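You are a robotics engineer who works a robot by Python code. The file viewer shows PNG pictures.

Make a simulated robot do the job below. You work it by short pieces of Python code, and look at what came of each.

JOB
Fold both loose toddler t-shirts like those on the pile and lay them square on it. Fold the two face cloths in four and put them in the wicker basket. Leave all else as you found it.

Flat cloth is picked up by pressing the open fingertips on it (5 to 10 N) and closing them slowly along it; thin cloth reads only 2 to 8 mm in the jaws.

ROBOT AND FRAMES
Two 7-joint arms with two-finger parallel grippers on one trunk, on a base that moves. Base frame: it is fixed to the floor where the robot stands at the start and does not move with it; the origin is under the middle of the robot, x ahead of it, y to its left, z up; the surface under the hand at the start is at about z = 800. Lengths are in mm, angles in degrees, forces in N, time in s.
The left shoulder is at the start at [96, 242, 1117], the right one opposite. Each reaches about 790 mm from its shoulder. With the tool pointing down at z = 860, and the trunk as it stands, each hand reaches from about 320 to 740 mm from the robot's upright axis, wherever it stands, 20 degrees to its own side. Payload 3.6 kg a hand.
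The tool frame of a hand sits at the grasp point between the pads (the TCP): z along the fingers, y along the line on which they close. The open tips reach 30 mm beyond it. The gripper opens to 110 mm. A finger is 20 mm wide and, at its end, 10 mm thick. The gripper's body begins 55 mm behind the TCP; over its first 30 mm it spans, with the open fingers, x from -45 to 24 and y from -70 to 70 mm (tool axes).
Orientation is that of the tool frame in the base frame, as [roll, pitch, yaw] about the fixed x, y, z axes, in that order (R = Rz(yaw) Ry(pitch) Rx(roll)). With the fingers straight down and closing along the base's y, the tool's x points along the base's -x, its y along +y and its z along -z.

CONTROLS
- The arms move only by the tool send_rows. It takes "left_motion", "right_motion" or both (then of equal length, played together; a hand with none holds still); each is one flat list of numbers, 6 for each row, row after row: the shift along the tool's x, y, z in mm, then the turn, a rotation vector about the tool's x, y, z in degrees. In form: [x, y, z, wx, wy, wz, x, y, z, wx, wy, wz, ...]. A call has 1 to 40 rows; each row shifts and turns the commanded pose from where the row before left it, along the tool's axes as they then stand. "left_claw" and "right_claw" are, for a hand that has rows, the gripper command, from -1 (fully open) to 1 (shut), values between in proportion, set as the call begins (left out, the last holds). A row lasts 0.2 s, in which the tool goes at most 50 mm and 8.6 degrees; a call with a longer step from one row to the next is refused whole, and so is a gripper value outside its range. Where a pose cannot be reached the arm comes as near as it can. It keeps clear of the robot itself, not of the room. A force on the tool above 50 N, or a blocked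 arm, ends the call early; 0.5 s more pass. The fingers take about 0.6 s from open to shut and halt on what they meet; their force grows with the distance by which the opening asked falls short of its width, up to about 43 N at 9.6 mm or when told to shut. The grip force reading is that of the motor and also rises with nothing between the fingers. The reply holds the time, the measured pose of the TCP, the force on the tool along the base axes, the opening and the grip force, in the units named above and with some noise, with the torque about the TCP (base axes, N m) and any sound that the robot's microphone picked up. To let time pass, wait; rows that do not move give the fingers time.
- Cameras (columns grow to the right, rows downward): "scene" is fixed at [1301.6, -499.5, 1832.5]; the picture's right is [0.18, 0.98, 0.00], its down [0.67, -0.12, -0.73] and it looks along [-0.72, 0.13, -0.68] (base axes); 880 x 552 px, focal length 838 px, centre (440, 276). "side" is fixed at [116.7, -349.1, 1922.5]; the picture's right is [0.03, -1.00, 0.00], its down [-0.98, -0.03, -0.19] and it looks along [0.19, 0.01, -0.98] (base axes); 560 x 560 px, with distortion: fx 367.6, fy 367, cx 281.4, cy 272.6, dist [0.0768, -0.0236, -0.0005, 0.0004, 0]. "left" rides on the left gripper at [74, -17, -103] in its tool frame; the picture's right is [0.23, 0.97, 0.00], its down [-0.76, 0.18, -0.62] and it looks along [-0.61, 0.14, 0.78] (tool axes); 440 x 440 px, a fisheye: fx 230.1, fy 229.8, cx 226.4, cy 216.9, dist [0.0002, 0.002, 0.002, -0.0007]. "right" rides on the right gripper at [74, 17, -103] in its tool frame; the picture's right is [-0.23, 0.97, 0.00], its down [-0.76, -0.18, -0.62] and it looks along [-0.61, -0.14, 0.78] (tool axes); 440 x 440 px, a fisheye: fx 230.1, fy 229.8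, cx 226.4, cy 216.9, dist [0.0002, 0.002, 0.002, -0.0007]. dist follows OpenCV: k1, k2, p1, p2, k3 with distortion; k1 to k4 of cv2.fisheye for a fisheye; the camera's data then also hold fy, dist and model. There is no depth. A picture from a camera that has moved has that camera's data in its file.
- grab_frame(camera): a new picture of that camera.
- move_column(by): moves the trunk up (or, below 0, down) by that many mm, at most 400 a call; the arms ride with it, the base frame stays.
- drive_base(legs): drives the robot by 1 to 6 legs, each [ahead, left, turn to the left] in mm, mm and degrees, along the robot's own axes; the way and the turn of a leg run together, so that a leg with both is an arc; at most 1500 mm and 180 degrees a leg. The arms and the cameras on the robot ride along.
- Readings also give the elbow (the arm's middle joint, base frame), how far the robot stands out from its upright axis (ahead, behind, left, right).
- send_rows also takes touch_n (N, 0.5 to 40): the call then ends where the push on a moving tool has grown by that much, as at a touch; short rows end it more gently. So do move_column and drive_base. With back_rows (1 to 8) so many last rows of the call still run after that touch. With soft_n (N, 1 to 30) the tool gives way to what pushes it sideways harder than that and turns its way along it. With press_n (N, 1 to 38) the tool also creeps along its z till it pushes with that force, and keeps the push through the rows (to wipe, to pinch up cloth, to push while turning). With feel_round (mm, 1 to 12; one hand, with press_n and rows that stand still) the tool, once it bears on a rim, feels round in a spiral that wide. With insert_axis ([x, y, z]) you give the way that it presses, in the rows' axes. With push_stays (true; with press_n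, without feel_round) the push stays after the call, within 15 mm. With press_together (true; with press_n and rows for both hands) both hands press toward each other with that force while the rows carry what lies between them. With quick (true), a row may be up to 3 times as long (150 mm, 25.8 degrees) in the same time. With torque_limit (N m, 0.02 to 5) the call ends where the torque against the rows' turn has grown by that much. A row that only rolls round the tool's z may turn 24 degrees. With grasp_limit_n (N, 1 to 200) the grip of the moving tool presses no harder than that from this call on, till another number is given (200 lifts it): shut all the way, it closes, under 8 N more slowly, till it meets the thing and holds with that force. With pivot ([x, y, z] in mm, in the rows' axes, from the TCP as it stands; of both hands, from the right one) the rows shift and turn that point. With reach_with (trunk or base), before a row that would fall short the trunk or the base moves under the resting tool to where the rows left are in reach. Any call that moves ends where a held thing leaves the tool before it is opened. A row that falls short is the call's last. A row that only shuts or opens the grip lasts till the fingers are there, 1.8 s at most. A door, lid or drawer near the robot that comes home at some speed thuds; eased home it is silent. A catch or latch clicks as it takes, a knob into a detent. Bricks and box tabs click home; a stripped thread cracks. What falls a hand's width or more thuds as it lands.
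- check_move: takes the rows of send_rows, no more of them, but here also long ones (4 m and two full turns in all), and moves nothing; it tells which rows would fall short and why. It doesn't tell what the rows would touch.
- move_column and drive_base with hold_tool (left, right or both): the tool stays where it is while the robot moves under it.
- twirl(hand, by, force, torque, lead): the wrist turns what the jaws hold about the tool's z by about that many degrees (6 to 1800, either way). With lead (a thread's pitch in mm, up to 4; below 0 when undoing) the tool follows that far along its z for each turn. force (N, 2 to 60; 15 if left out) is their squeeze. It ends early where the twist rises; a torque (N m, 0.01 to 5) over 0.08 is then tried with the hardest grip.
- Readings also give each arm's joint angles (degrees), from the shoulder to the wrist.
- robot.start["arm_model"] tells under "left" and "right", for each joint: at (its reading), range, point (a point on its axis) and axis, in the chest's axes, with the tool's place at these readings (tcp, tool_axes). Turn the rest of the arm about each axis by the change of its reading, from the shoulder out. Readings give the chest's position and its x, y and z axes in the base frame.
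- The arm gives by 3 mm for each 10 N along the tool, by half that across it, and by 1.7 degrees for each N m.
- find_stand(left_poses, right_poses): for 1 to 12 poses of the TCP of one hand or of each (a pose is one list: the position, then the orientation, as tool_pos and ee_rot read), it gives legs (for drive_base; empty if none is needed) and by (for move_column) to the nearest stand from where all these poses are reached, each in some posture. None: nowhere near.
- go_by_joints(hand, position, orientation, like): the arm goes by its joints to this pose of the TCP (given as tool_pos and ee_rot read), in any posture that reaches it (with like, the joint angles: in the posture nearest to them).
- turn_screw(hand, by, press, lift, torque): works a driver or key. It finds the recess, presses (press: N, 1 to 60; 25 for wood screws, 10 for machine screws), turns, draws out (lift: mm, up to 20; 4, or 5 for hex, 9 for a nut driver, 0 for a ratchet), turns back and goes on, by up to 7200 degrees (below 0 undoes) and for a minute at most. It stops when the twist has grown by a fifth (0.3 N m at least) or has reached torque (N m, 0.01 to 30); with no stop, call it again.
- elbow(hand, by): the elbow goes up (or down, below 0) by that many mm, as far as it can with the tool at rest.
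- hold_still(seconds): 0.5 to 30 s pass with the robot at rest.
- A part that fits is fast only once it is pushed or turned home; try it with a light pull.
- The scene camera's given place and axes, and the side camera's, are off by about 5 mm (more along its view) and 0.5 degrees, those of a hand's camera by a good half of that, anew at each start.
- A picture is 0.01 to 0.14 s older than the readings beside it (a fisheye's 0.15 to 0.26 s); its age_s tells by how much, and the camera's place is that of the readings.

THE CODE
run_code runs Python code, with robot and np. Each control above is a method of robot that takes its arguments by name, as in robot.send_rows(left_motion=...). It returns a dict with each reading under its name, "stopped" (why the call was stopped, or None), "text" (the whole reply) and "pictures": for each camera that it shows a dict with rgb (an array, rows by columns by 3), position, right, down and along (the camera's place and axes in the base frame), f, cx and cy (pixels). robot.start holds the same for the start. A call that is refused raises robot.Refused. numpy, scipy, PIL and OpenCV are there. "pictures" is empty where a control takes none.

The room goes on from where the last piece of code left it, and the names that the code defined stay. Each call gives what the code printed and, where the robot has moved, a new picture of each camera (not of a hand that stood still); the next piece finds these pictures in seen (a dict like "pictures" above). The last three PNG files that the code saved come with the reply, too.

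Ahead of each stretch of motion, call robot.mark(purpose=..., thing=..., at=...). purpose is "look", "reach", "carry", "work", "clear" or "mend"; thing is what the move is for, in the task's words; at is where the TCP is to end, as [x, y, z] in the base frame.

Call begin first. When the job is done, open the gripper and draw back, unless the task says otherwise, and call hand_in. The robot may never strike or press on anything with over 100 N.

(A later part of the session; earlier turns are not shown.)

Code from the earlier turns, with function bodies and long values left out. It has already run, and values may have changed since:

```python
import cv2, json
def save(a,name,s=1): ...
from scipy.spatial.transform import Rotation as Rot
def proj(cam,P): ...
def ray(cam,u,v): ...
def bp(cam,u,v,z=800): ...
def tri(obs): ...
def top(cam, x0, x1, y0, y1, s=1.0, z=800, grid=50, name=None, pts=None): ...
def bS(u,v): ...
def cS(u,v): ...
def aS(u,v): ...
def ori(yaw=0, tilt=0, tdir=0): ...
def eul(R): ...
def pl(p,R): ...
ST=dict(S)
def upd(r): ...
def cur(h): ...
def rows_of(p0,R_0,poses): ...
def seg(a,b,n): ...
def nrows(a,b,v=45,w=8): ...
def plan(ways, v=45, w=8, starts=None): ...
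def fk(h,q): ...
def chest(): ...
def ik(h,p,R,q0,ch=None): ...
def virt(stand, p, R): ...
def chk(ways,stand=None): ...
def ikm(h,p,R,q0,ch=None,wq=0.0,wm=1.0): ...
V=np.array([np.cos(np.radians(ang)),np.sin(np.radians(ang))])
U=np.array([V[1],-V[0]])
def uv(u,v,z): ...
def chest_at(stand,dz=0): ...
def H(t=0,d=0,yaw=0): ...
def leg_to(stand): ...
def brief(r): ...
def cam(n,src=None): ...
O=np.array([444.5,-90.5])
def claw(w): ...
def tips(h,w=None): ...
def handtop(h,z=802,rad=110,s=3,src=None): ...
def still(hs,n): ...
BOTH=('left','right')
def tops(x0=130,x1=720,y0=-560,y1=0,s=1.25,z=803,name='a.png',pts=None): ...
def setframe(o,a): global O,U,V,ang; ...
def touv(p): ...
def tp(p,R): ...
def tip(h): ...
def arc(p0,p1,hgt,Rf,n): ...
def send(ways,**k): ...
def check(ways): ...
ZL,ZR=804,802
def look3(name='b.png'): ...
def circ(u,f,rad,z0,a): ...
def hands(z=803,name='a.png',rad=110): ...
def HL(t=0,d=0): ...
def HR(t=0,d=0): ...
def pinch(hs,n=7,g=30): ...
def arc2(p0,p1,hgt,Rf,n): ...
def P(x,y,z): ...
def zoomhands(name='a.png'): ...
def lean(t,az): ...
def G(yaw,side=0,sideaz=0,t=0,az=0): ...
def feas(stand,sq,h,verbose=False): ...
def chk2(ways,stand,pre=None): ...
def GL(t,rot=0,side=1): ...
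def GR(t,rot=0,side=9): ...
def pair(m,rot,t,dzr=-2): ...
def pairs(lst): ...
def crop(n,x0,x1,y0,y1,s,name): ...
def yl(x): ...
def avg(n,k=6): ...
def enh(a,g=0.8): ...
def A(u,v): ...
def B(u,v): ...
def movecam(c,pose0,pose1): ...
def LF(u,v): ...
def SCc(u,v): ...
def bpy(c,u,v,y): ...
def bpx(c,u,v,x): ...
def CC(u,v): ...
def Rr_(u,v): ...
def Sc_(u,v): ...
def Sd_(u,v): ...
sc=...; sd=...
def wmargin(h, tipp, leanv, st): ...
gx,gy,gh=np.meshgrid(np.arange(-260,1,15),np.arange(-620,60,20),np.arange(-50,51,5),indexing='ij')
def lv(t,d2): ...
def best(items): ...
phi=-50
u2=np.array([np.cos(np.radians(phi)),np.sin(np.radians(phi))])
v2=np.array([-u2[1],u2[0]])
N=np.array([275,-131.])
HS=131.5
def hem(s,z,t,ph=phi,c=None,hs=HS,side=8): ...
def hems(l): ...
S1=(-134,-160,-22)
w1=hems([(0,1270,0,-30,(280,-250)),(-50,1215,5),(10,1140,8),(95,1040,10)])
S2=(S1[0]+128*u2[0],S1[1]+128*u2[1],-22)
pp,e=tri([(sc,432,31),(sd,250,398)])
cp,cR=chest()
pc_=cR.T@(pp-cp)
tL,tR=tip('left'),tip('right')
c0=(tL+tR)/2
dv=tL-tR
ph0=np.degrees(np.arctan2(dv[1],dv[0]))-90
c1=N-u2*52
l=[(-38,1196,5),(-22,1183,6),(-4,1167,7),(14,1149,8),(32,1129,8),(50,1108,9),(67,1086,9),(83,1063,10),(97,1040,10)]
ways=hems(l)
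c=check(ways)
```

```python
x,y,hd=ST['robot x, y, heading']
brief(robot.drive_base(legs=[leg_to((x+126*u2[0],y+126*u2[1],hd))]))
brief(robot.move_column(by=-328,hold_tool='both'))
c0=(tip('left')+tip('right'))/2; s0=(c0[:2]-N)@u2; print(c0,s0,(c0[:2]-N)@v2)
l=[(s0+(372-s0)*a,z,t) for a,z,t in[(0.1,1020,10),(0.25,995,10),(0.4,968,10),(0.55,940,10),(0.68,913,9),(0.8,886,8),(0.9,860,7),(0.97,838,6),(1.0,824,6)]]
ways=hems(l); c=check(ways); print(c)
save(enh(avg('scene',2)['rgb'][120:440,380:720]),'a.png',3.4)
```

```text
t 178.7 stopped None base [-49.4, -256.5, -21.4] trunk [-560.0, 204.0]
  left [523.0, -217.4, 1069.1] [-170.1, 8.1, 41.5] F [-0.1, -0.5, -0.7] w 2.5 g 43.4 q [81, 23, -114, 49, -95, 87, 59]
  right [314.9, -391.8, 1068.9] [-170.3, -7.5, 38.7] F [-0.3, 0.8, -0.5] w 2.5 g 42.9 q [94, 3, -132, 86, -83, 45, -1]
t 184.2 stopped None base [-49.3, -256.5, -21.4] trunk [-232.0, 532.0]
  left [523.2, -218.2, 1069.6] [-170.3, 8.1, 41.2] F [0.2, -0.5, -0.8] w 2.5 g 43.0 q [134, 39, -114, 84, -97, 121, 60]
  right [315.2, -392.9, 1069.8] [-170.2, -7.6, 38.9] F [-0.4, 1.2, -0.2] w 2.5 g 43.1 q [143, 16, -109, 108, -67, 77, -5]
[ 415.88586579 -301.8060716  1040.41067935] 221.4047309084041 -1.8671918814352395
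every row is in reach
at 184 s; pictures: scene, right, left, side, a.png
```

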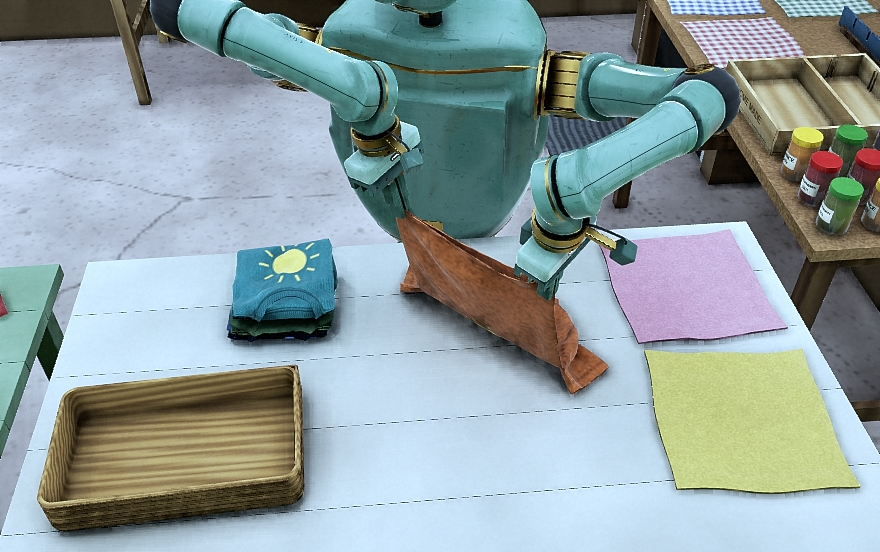

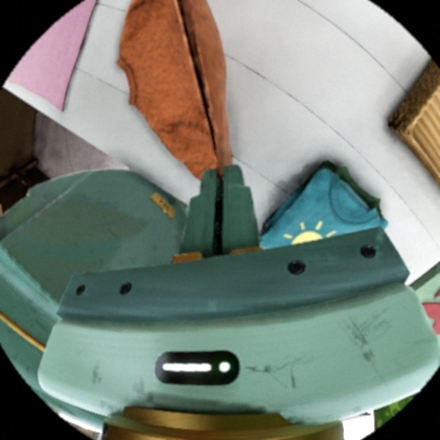

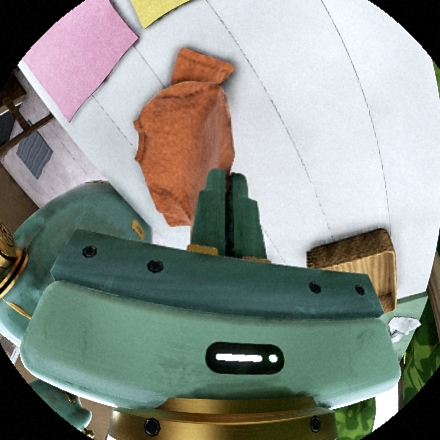

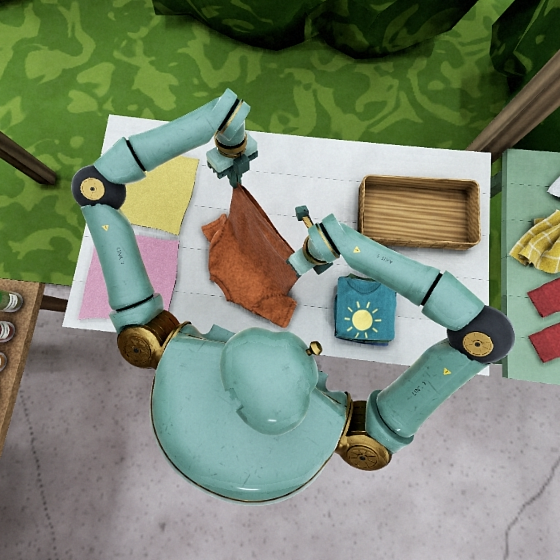

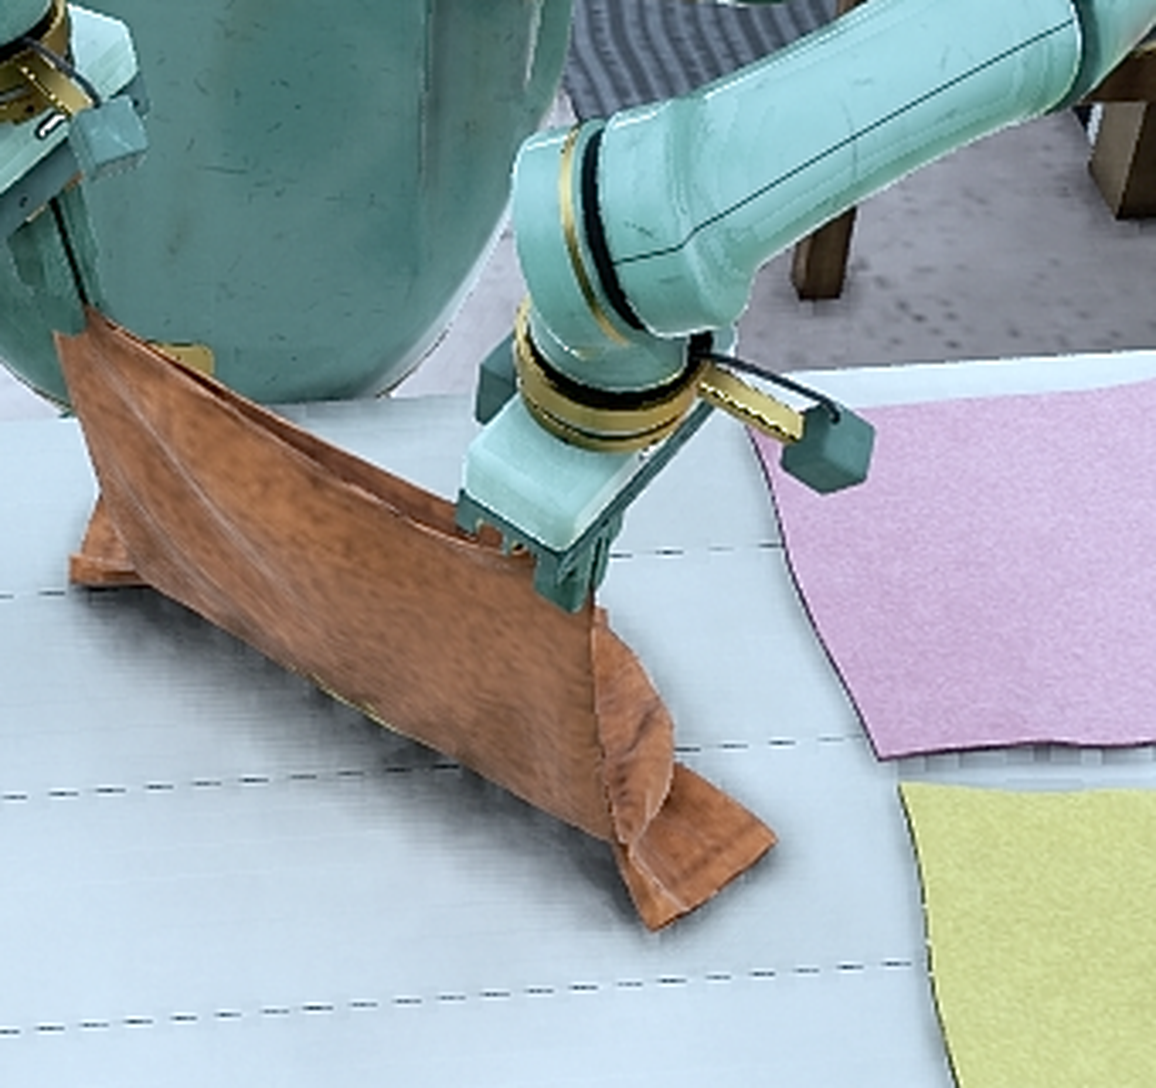

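```python
send(ways); tops(100,700,-600,0,1.15)
```

```text
t 187.1 stopped None base [-49.3, -256.5, -21.4] trunk [-232.0, 532.0]
  left [620.3, -329.9, 852.3] [-173.6, 7.9, 41.3] F [0.1, -0.1, -0.5] w 2.5 g 42.8 q [100, 9, -112, 31, -97, 102, 50]
  right [411.9, -506.2, 851.2] [-173.7, -7.9, 39.1] F [-0.4, 0.7, 0.2] w 2.5 g 43.8 q [117, 17, -126, 91, -83, 60, -16]
  >> left joints allow a turn about the tool's z of: [220.0, -120.0] | right joints allow a turn about the tool's z of: [200.0, -150.0]
at 187 s; pictures: scene, right, left, side, a.png
```

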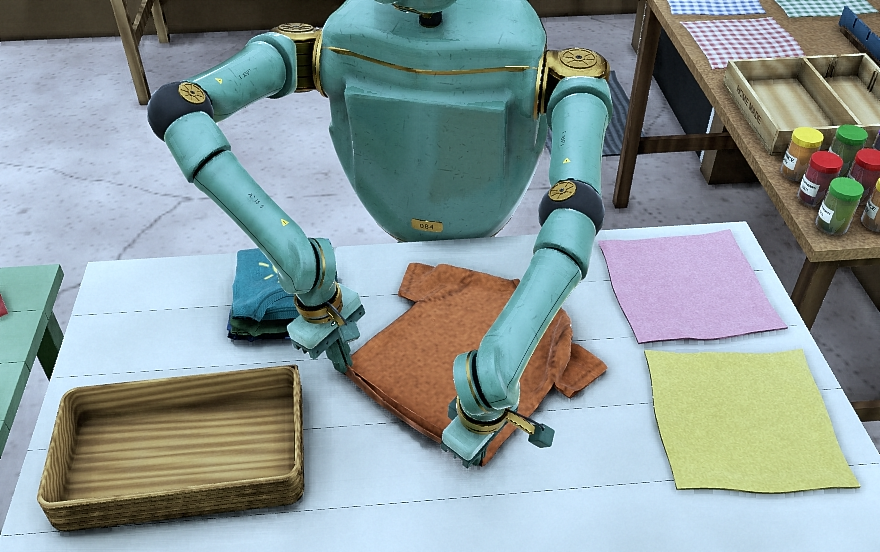

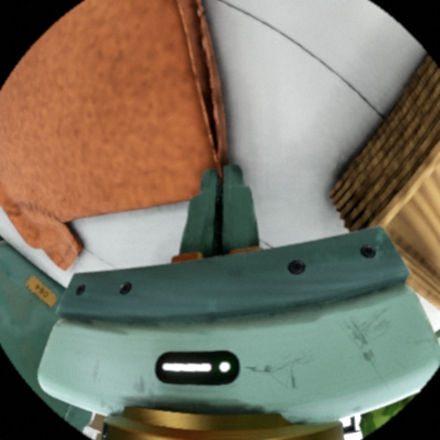

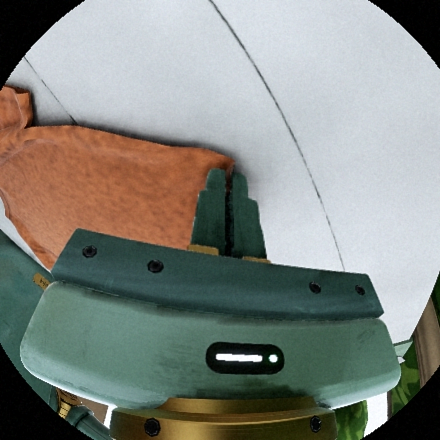

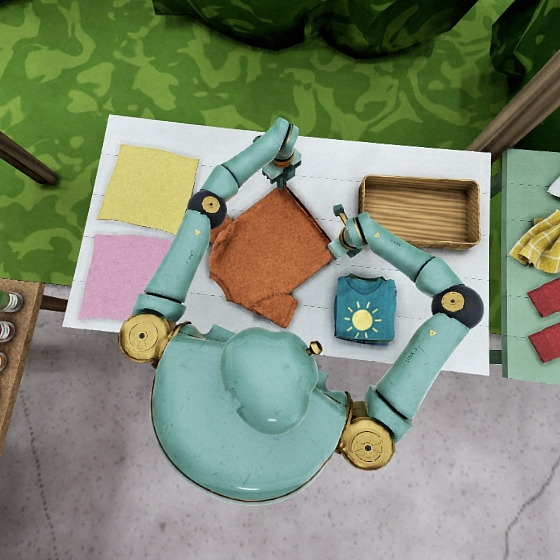

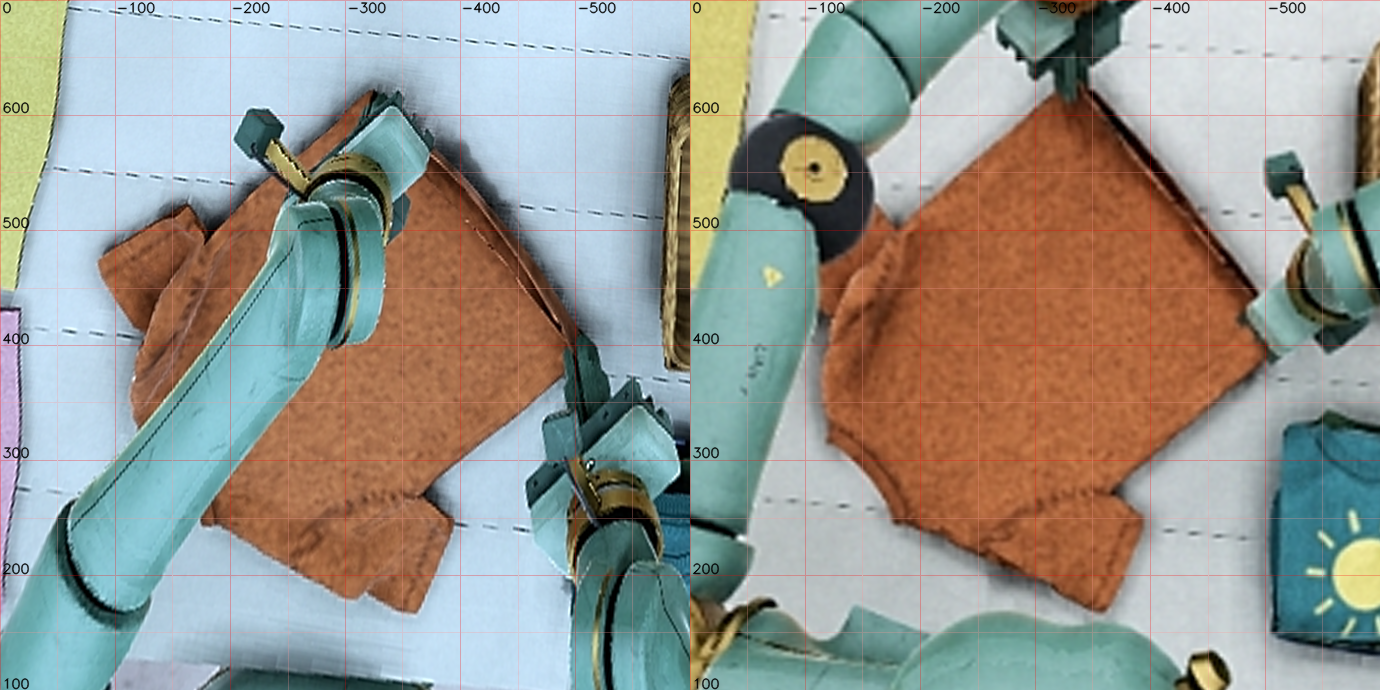

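```python
robot.mark(purpose='clear',thing='orange t-shirt',at=[530,-440,890])
l=[(373,823,6),(376,821,5),(384,820,3),(396,820,-1),(406,823,-5),(408,845,-6),(400,870,-4)]
ways=hems(l); c=check(ways); print(c)
if c.startswith('every'):
    send(ways,left_claw=claw(22),right_claw=claw(22)); tops(100,700,-600,0,1.15)
```

```text
every row is in reach
t 189.2 stopped None base [-49.3, -256.5, -21.4] trunk [-232.0, 532.0]
  left [634.8, -349.1, 899.5] [175.6, 8.0, 39.3] F [0.5, -0.1, -0.5] w 22.6 g 0.1 q [106, 16, -106, 45, -96, 93, 59]
  right [427.1, -523.1, 898.8] [175.7, -8.0, 40.3] F [-0.3, 0.3, 0.7] w 22.6 g 0.1 q [125, 17, -126, 95, -90, 62, -10]
  >> left joints allow a turn about the tool's z of: [230.0, -110.0] | right joints allow a turn about the tool's z of: [180.0, -160.0]
at 189 s; pictures: scene, right, left, side, a.png
```

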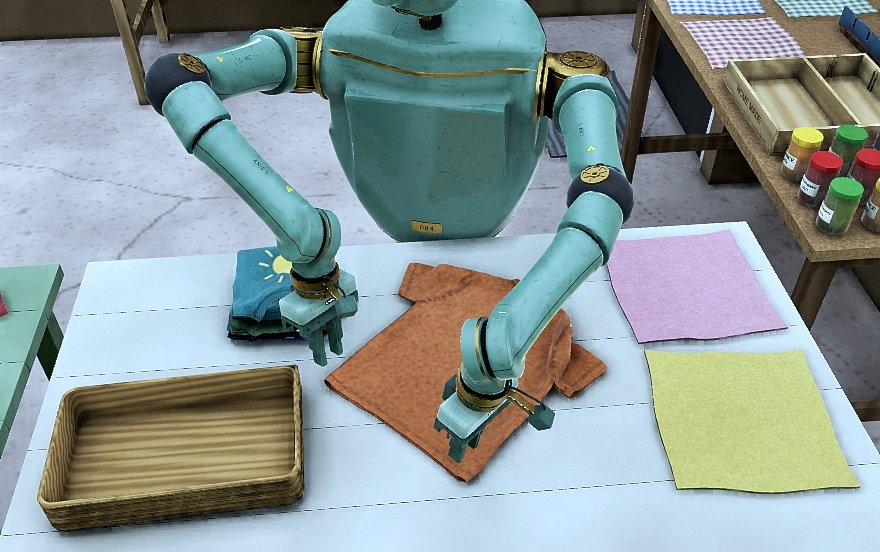

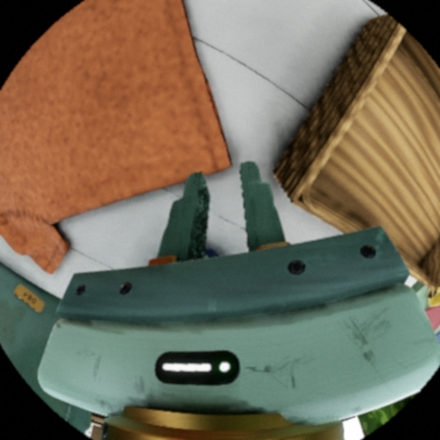

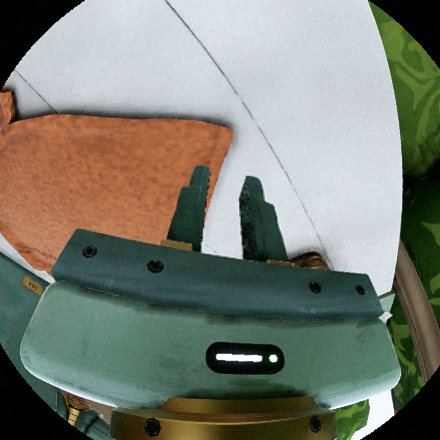

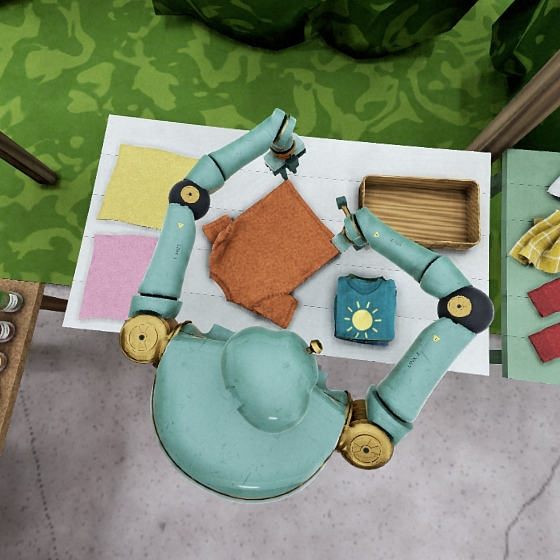

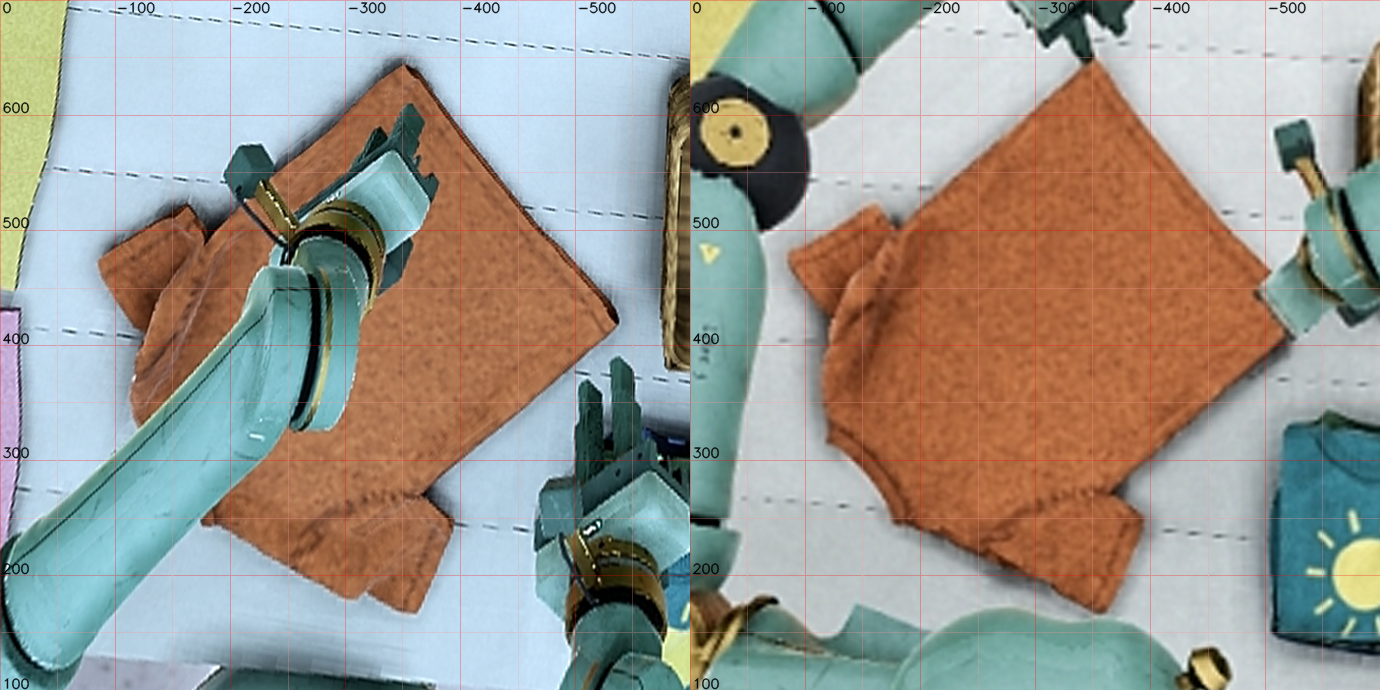

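```python
setframe([281.5,-147],40.2)
STS=np.stack([gx.ravel(),gy.ravel(),gh.ravel()],1).astype(float); STS=STS[(126+0.0773*STS[:,1]-STS[:,0])>150]
A_items=[('left',uv(98,180,805),lv(4,V)),('left',uv(105,215,870),lv(0,V)),('left',uv(110,-35,838),lv(36,-V)),('right',uv(366,138,805),lv(4,V)),('right',uv(366,45,825),lv(42,-V))]
B_items=[('left',uv(108,-212,805),lv(4,-V)),('left',uv(110,30,838),lv(36,V)),('right',uv(366,-138,805),lv(4,-V)),('right',uv(366,-45,825),lv(42,V))]
print(best(A_items),best(B_items),best(A_items+B_items))
def foldways(sg,la,lb):
    d0=0 if sg>0 else 180; d1=180-d0
    return {'left':[tp(uv(100,sg*190,850),HL(4,d0)),tp(uv(100,sg*205,804),HL(4,d0)),tp(uv(105,sg*80,920),HL(la/2,d1)),tp(uv(110,-sg*35,838),HL(la,d1))],
            'right':[tp(uv(366,sg*138,850),HR(4,d0)),tp(uv(366,sg*138,802),HR(4,d0)),tp(uv(366,sg*85,850),HR(lb/2,d1)),tp(uv(366,sg*45,824),HR(lb,d1))]}
for st in [(-55,-300,15),(-60,-340,20),(-60,-380,28)]:
    print(st,'A',chk2(foldways(1,36,42),st))
for st in [(-60,-340,20),(-90,-450,25),(-110,-420,15)]:
    print(st,'B',chk2(foldways(-1,36,42),st))
```

```text
(2, [-80, -360, 20]) (-2, [-80, -500, 25]) (-26, [-110, -360, 20])
(-55, -300, 15) A every row is in reach
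(-60, -340, 20) A every row is in reach
(-60, -380, 28) A left hand would fall short: row 2 (row 2: the arm is stretched; short by 19.0 mm and 0.0 degrees; another posture of the arm reaches the last pose; with reach_with the robot looks for a place from which the rows are in reach)
(-60, -340, 20) B left hand would fall short: row 1, 2 (row 1: the arm would meet the robot's body; short by 31.0 mm and 8.0 degrees; the last pose is in reach with the trunk moved by -50.0 mm; with reach_with the robot looks for a place from which the rows are in reach)
(-90, -450, 25) B every row is in reach
(-110, -420, 15) B right hand would fall short: row 4 (row 4: the arm is stretched; short by 13.0 mm and 5.0 degrees; the last pose is in reach with the trunk moved by -150.0 mm; with reach_with the robot looks for a place from which the rows are in reach)
at 189 s; pictures: scene, side
```

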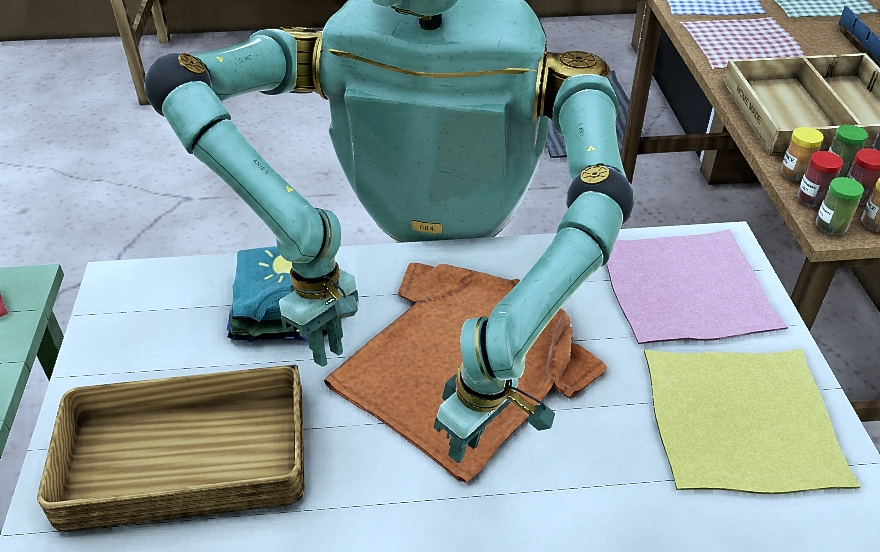

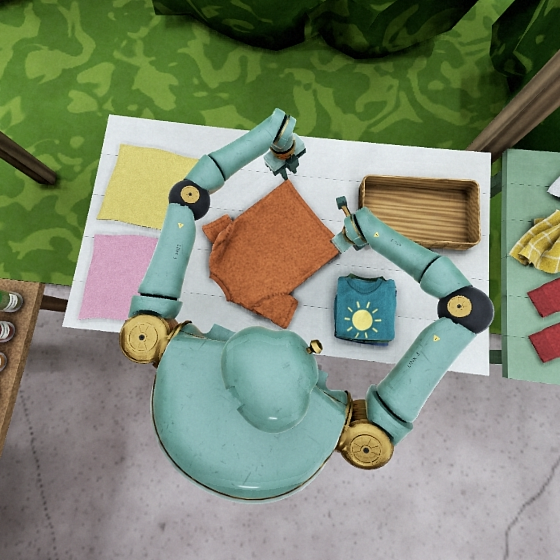

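```python
robot.mark(purpose='reach',thing='orange t-shirt, far cuff and hem corner',at=uv(98,178,835).tolist())
brief(robot.drive_base(legs=[leg_to((-58,-325,18))]))
gl=uv(98,178,ZL+14); gr=uv(366,138,ZR+12)
kw=plan({'left':[tp(gl+[10,50,40],ori(195)),tp(gl+[0,0,14],HL(3,0,)),tp(gl,HL(4,0))],'right':[tp(gr+[-60,50,45],ori(-75)),tp(gr+[0,0,16],HR(3,0)),tp(gr,HR(4,0))]},w=8.5)
c=robot.check_move(**kw)['text'];print(c)
if c.startswith('every'):
    brief(robot.send_rows(**kw,left_claw=claw(30),right_claw=claw(29))); hands(804,rad=90)
```

```text
t 191.5 stopped None base [-62.3, -325.3, 18.5] trunk [-231.0, 532.0]
  left [525.4, 43.6, 899.6] [175.6, 8.0, 79.0] F [0.3, -0.1, -0.4] w 22.6 g 0.1 q [106, 16, -106, 44, -96, 93, 59]
  right [476.5, -222.8, 898.9] [175.7, -8.0, 80.1] F [-0.5, -0.1, 0.5] w 22.6 g 0.0 q [125, 17, -126, 95, -90, 62, -10]
every row is in reach
t 195.5 stopped None base [-62.3, -325.3, 18.5] trunk [-231.0, 532.0]
  left [482.2, -105.4, 848.1] [175.9, -0.1, -49.9] F [0.2, -0.2, -0.4] w 30.4 g 0.0 q [106, 6, -112, 63, -98, 87, -41]
  right [624.5, -336.5, 844.3] [-176.0, -0.2, 130.1] F [-0.3, 0.2, 0.3] w 29.4 g 0.1 q [108, 18, -125, 50, -88, 87, -112]
  >> left joints allow a turn about the tool's z of: [130.0, -210.0] | right joints allow a turn about the tool's z of: [280.0, -60.0]
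at 196 s; pictures: scene, right, left, side, a.png
```

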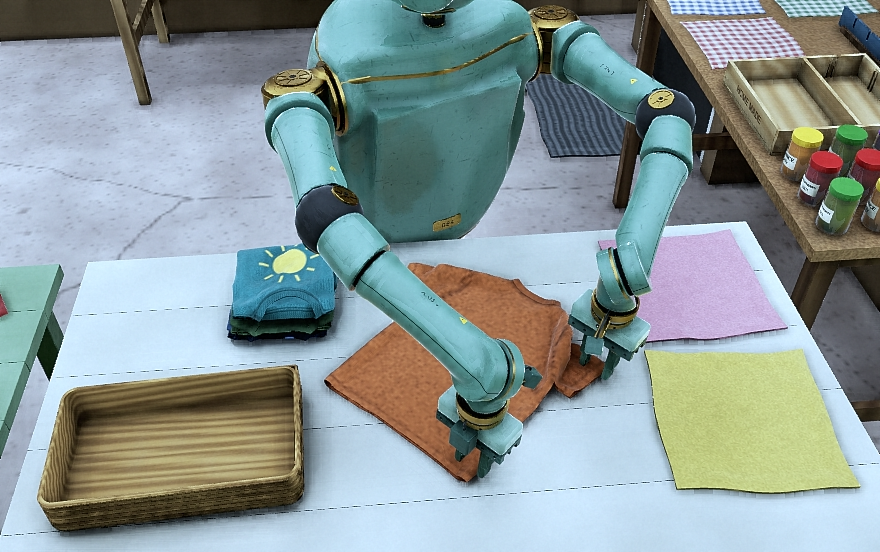

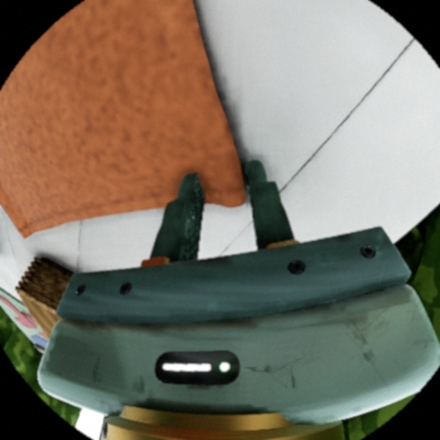

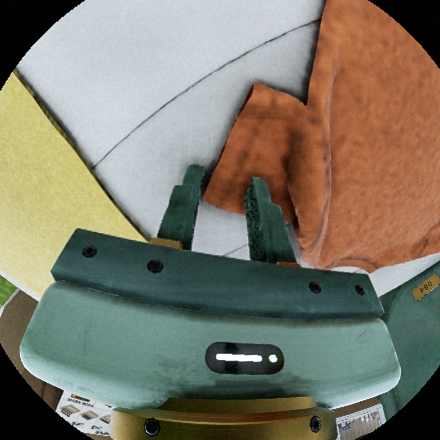

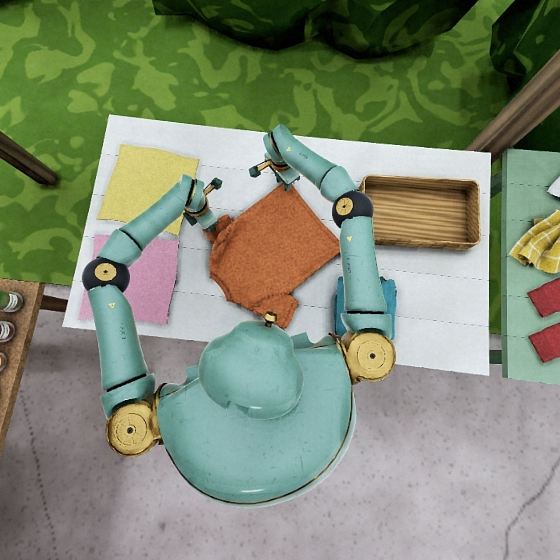

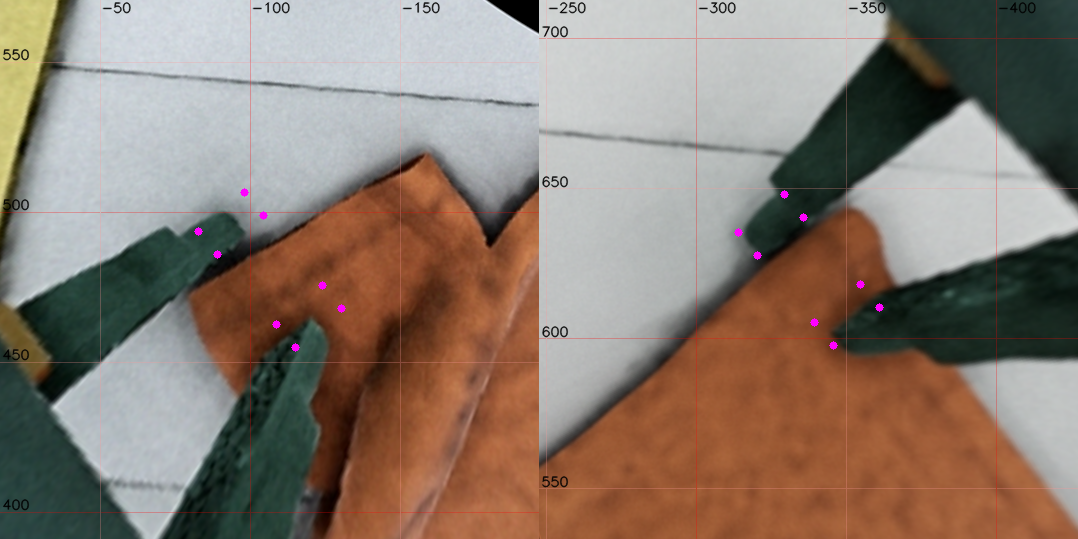

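```python
tops(100,800,-650,50,1.3,803,'t.png')
zoomhands()
```

```text
at 196 s; pictures: t.png, a.png
```

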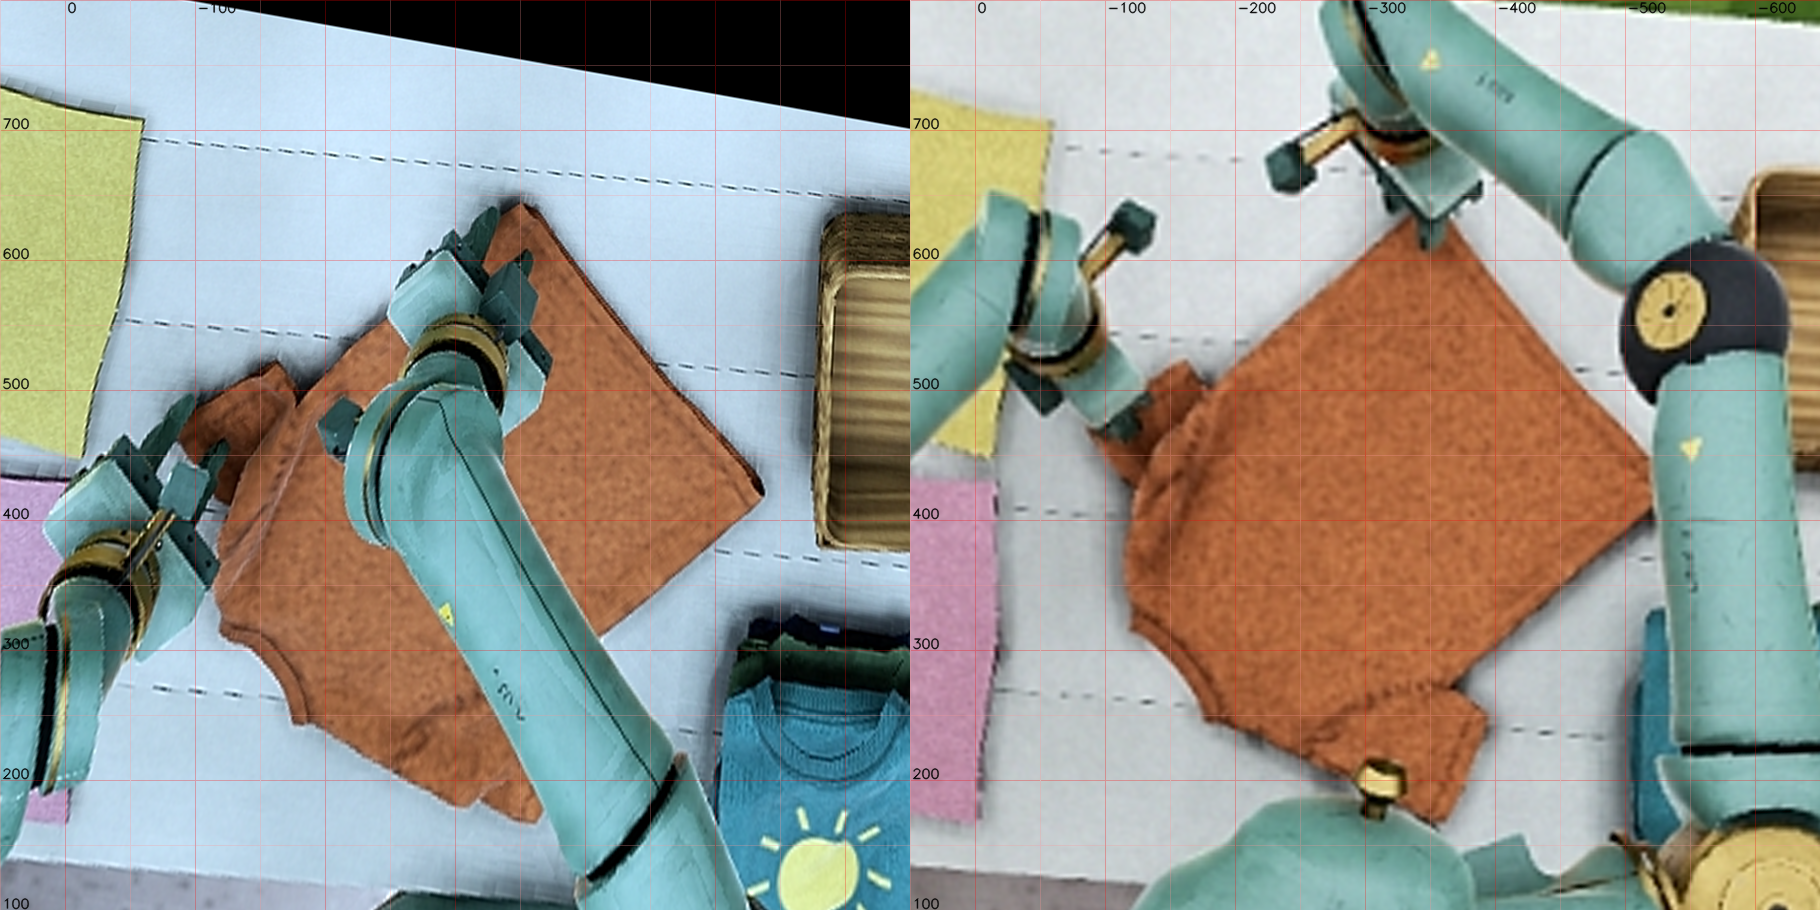

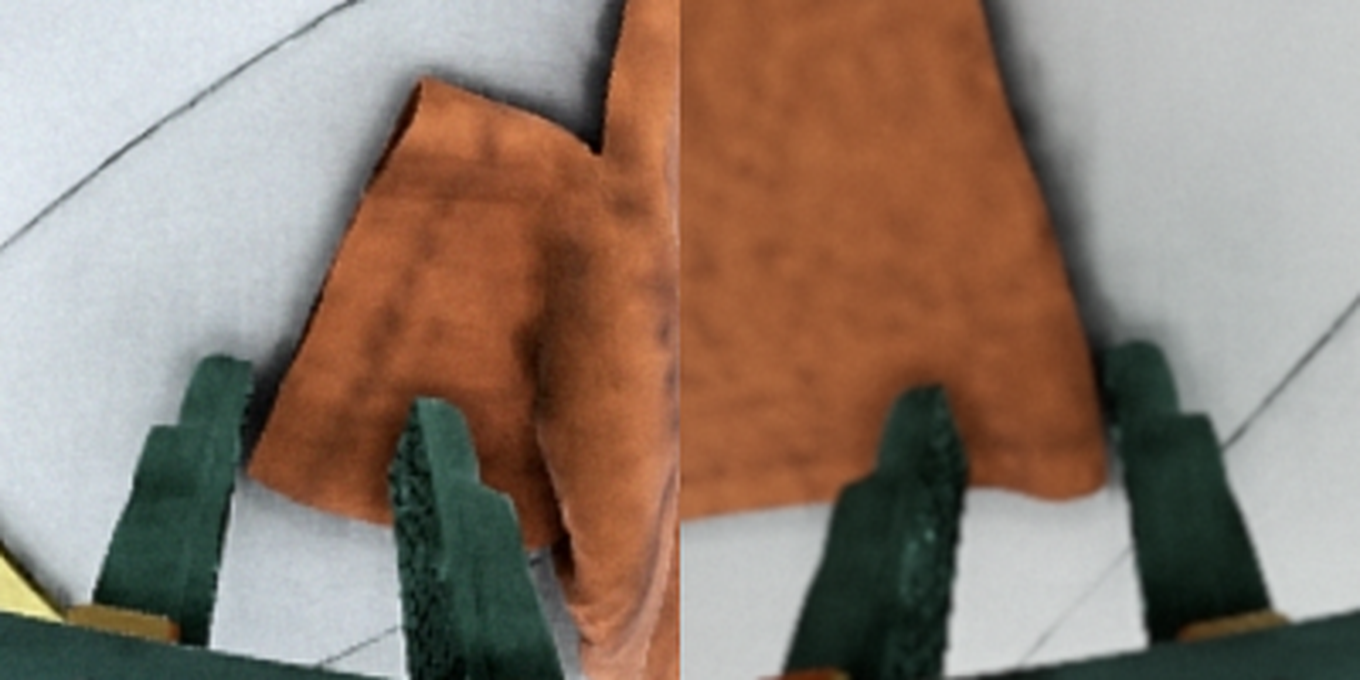

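```python
gl2=uv(98,176,ZL+2); gr2=uv(366,141,ZR+1)
robot.mark(purpose='reach',thing='orange t-shirt (far cuff and hem corner)',at=tp(gl2,HL(4,0))[0].tolist())
send({'left':[tp(gl2,HL(4,0))],'right':[tp(gr2,HR(4,0))]})
pinch(BOTH)
zoomhands()
print(touv(tip('left')),tip('left')[2],touv(tip('right')),tip('right')[2])
```

```text
t 196.3 stopped None base [-62.3, -325.3, 18.5] trunk [-231.0, 532.0]
  left [480.5, -107.4, 836.7] [175.9, 0.0, -49.8] F [0.4, -0.2, -0.4] w 30.4 g 0.1 q [104, 6, -113, 63, -98, 86, -40]
  right [627.0, -333.9, 833.0] [-176.3, 0.2, 130.5] F [-0.6, 0.4, 0.5] w 29.4 g 0.0 q [106, 17, -124, 48, -88, 86, -112]
  >> left joints allow a turn about the tool's z of: [130.0, -210.0] | right joints allow a turn about the tool's z of: [280.0, -60.0]
t 196.9 stopped None base [-62.3, -325.3, 18.4] trunk [-231.0, 532.0]
  left [480.5, -107.1, 834.8] [176.2, -0.2, -49.8] F [1.4, -0.5, 6.4] w 30.4 g 0.4 q [104, 6, -113, 63, -98, 85, -40]
  right [626.3, -334.4, 831.4] [-176.4, 0.2, 130.4] F [-1.5, 0.1, 8.3] w 29.1 g 0.0 q [106, 17, -124, 47, -88, 85, -112]
  >> left joints allow a turn about the tool's z of: [130.0, -210.0] | right joints allow a turn about the tool's z of: [280.0, -60.0]
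t 198.9 stopped None base [-62.3, -325.3, 18.5] trunk [-231.0, 532.0]
  left [480.2, -107.6, 834.8] [176.3, 0.1, -49.8] F [-0.4, 0.2, 7.4] w 2.5 g 26.4 q [104, 6, -113, 63, -98, 85, -40]
  right [626.0, -334.5, 831.6] [-175.9, 0.1, 130.1] F [-0.8, -0.3, 6.6] w 2.5 g 26.5 q [106, 16, -124, 47, -88, 86, -113]
  >> left joints allow a turn about the tool's z of: [130.0, -210.0] | right joints allow a turn about the tool's z of: [280.0, -60.0]
(np.float64(98.10662830948377), np.float64(175.2613345384383)) 804.8625770491951 (np.float64(365.620410965574), np.float64(139.95940420205838)) 801.6768220877358
at 199 s; pictures: scene, right, left, side, a.png
```

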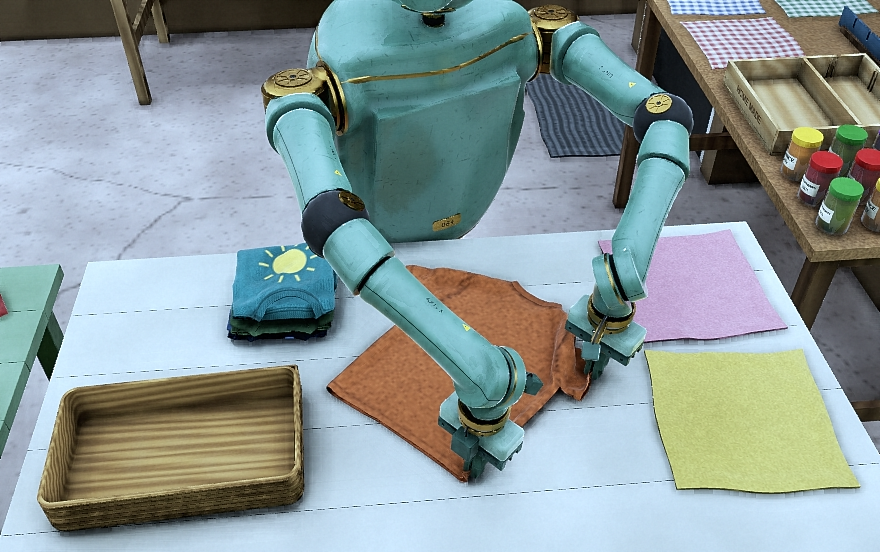

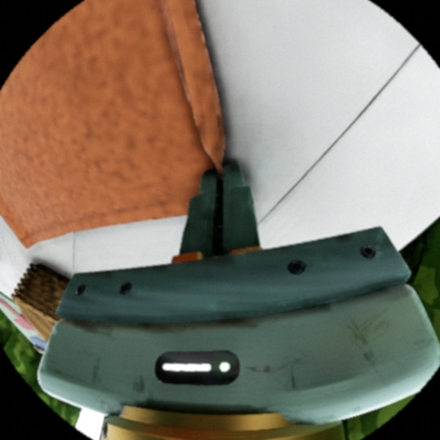

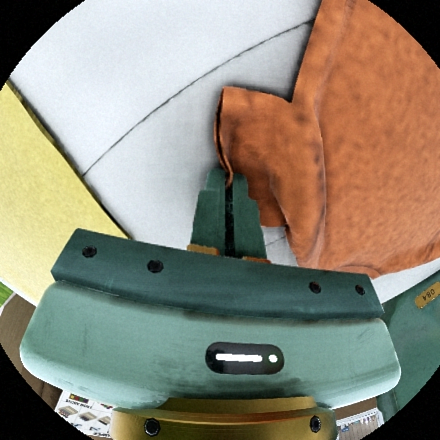

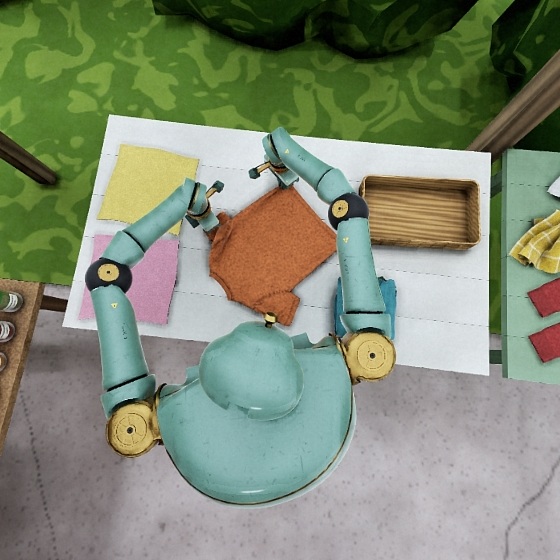

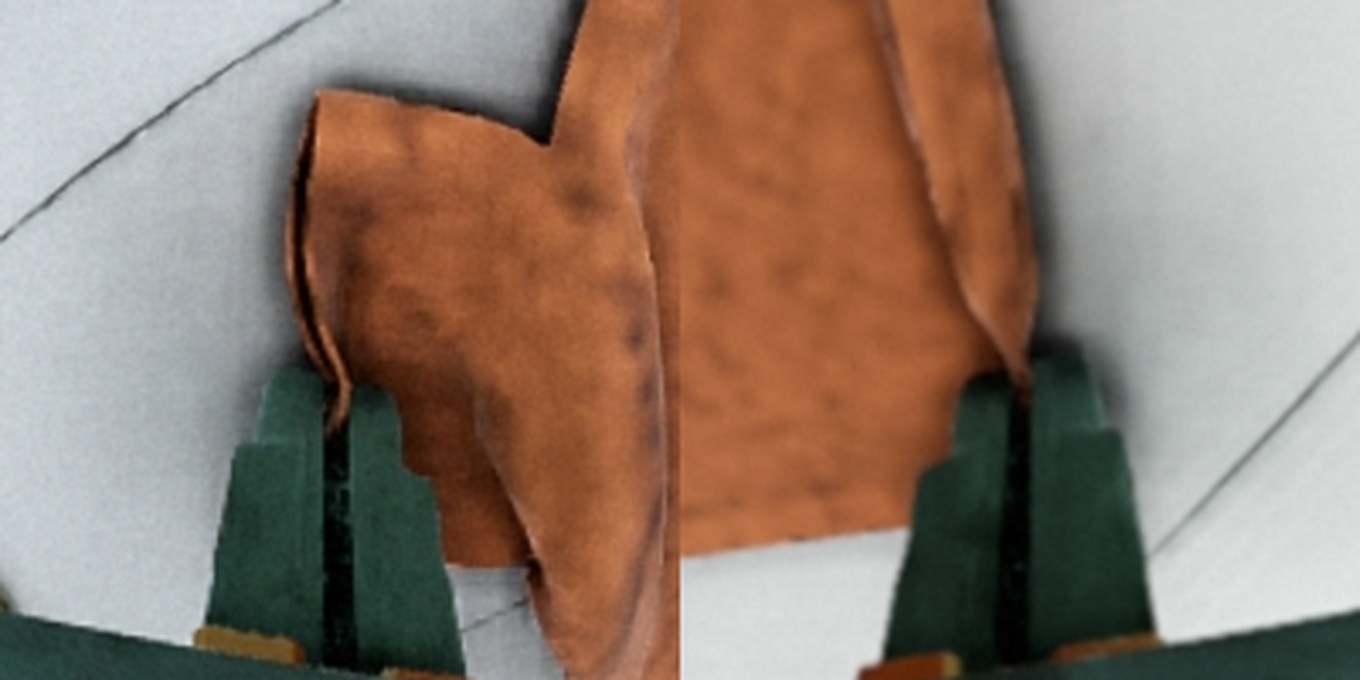

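```python
def uvtop(name='t.png',u0=-60,u1=460,v0=-270,v1=270,s=1.6,z=803,cams=('scene','side'),pts=None):
    ims=[]
    for cn in cams:
        c=cam(cn)
        us=u0+np.arange(int((u1-u0)*s))/s; vs=v1-np.arange(int((v1-v0)*s))/s
        UU,VV=np.meshgrid(us,vs)
        XY=O+UU[...,None]*U+VV[...,None]*V
        q=proj(c,np.concatenate([XY,np.full(UU.shape+(1,),z)],-1)).astype(np.float32)
        im=cv2.remap(np.ascontiguousarray(c['rgb']),q[...,0],q[...,1],cv2.INTER_CUBIC); ov=im.copy()
        for u in range(int(np.ceil(u0/50))*50,u1,50):
            x=int((u-u0)*s); cv2.line(ov,(x,0),(x,im.shape[0]),(0,0,255),1)
        for v in range(int(np.ceil(v0/40))*40,v1,40):
            y=int((v1-v)*s); cv2.line(ov,(0,y),(im.shape[1],y),(0,0,255),1)
        im=cv2.addWeighted(im,0.7,ov,0.3,0)
        for u in range(int(np.ceil(u0/50))*50,u1,50): cv2.putText(im,str(u),(int((u-u0)*s)+2,12),cv2.FONT_HERSHEY_SIMPLEX,0.45,(0,0,0),1,cv2.LINE_AA)
        for v in range(int(np.ceil(v0/40))*40,v1,40): cv2.putText(im,str(v),(2,int((v1-v)*s)-2),cv2.FONT_HERSHEY_SIMPLEX,0.45,(0,0,0),1,cv2.LINE_AA)
        if pts is not None:
            for p in pts:
                a,b=touv(p); cv2.circle(im,(int((a-u0)*s),int((v1-b)*s)),4,(255,0,255),-1)
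        ims.append(im)
    save(np.hstack(ims),name)
robot.mark(purpose='work',thing='orange t-shirt (fold far side in)',at=tp(uv(100,196,858),HL(0,0))[0].tolist())
W={'left':[tp(uv(98,188,822),HL(4,0)),tp(uv(99,196,842),HL(2,0)),tp(uv(100,196,860),HL(0,0))],
   'right':[tp(uv(366,139,812),HR(4,0)),tp(uv(366,136,822),HR(2,0)),tp(uv(366,131,832),HR(0,0))]}
send(W)
uvtop(); zoomhands()
```

```text
t 200.0 stopped None base [-62.3, -325.3, 18.5] trunk [-231.0, 532.0]
  left [496.0, -96.1, 886.3] [179.8, 0.1, -49.8] F [0.1, -0.5, -0.8] w 2.5 g 25.9 q [110, 6, -113, 63, -99, 89, -42]
  right [618.7, -342.3, 859.3] [-180.0, -0.1, 130.4] F [-0.1, 0.2, 0.5] w 2.5 g 26.5 q [111, 24, -124, 61, -90, 81, -105]
  >> left joints allow a turn about the tool's z of: [130.0, -220.0] | right joints allow a turn about the tool's z of: [270.0, -60.0]
at 200 s; pictures: scene, right, left, side, t.png, a.png
```

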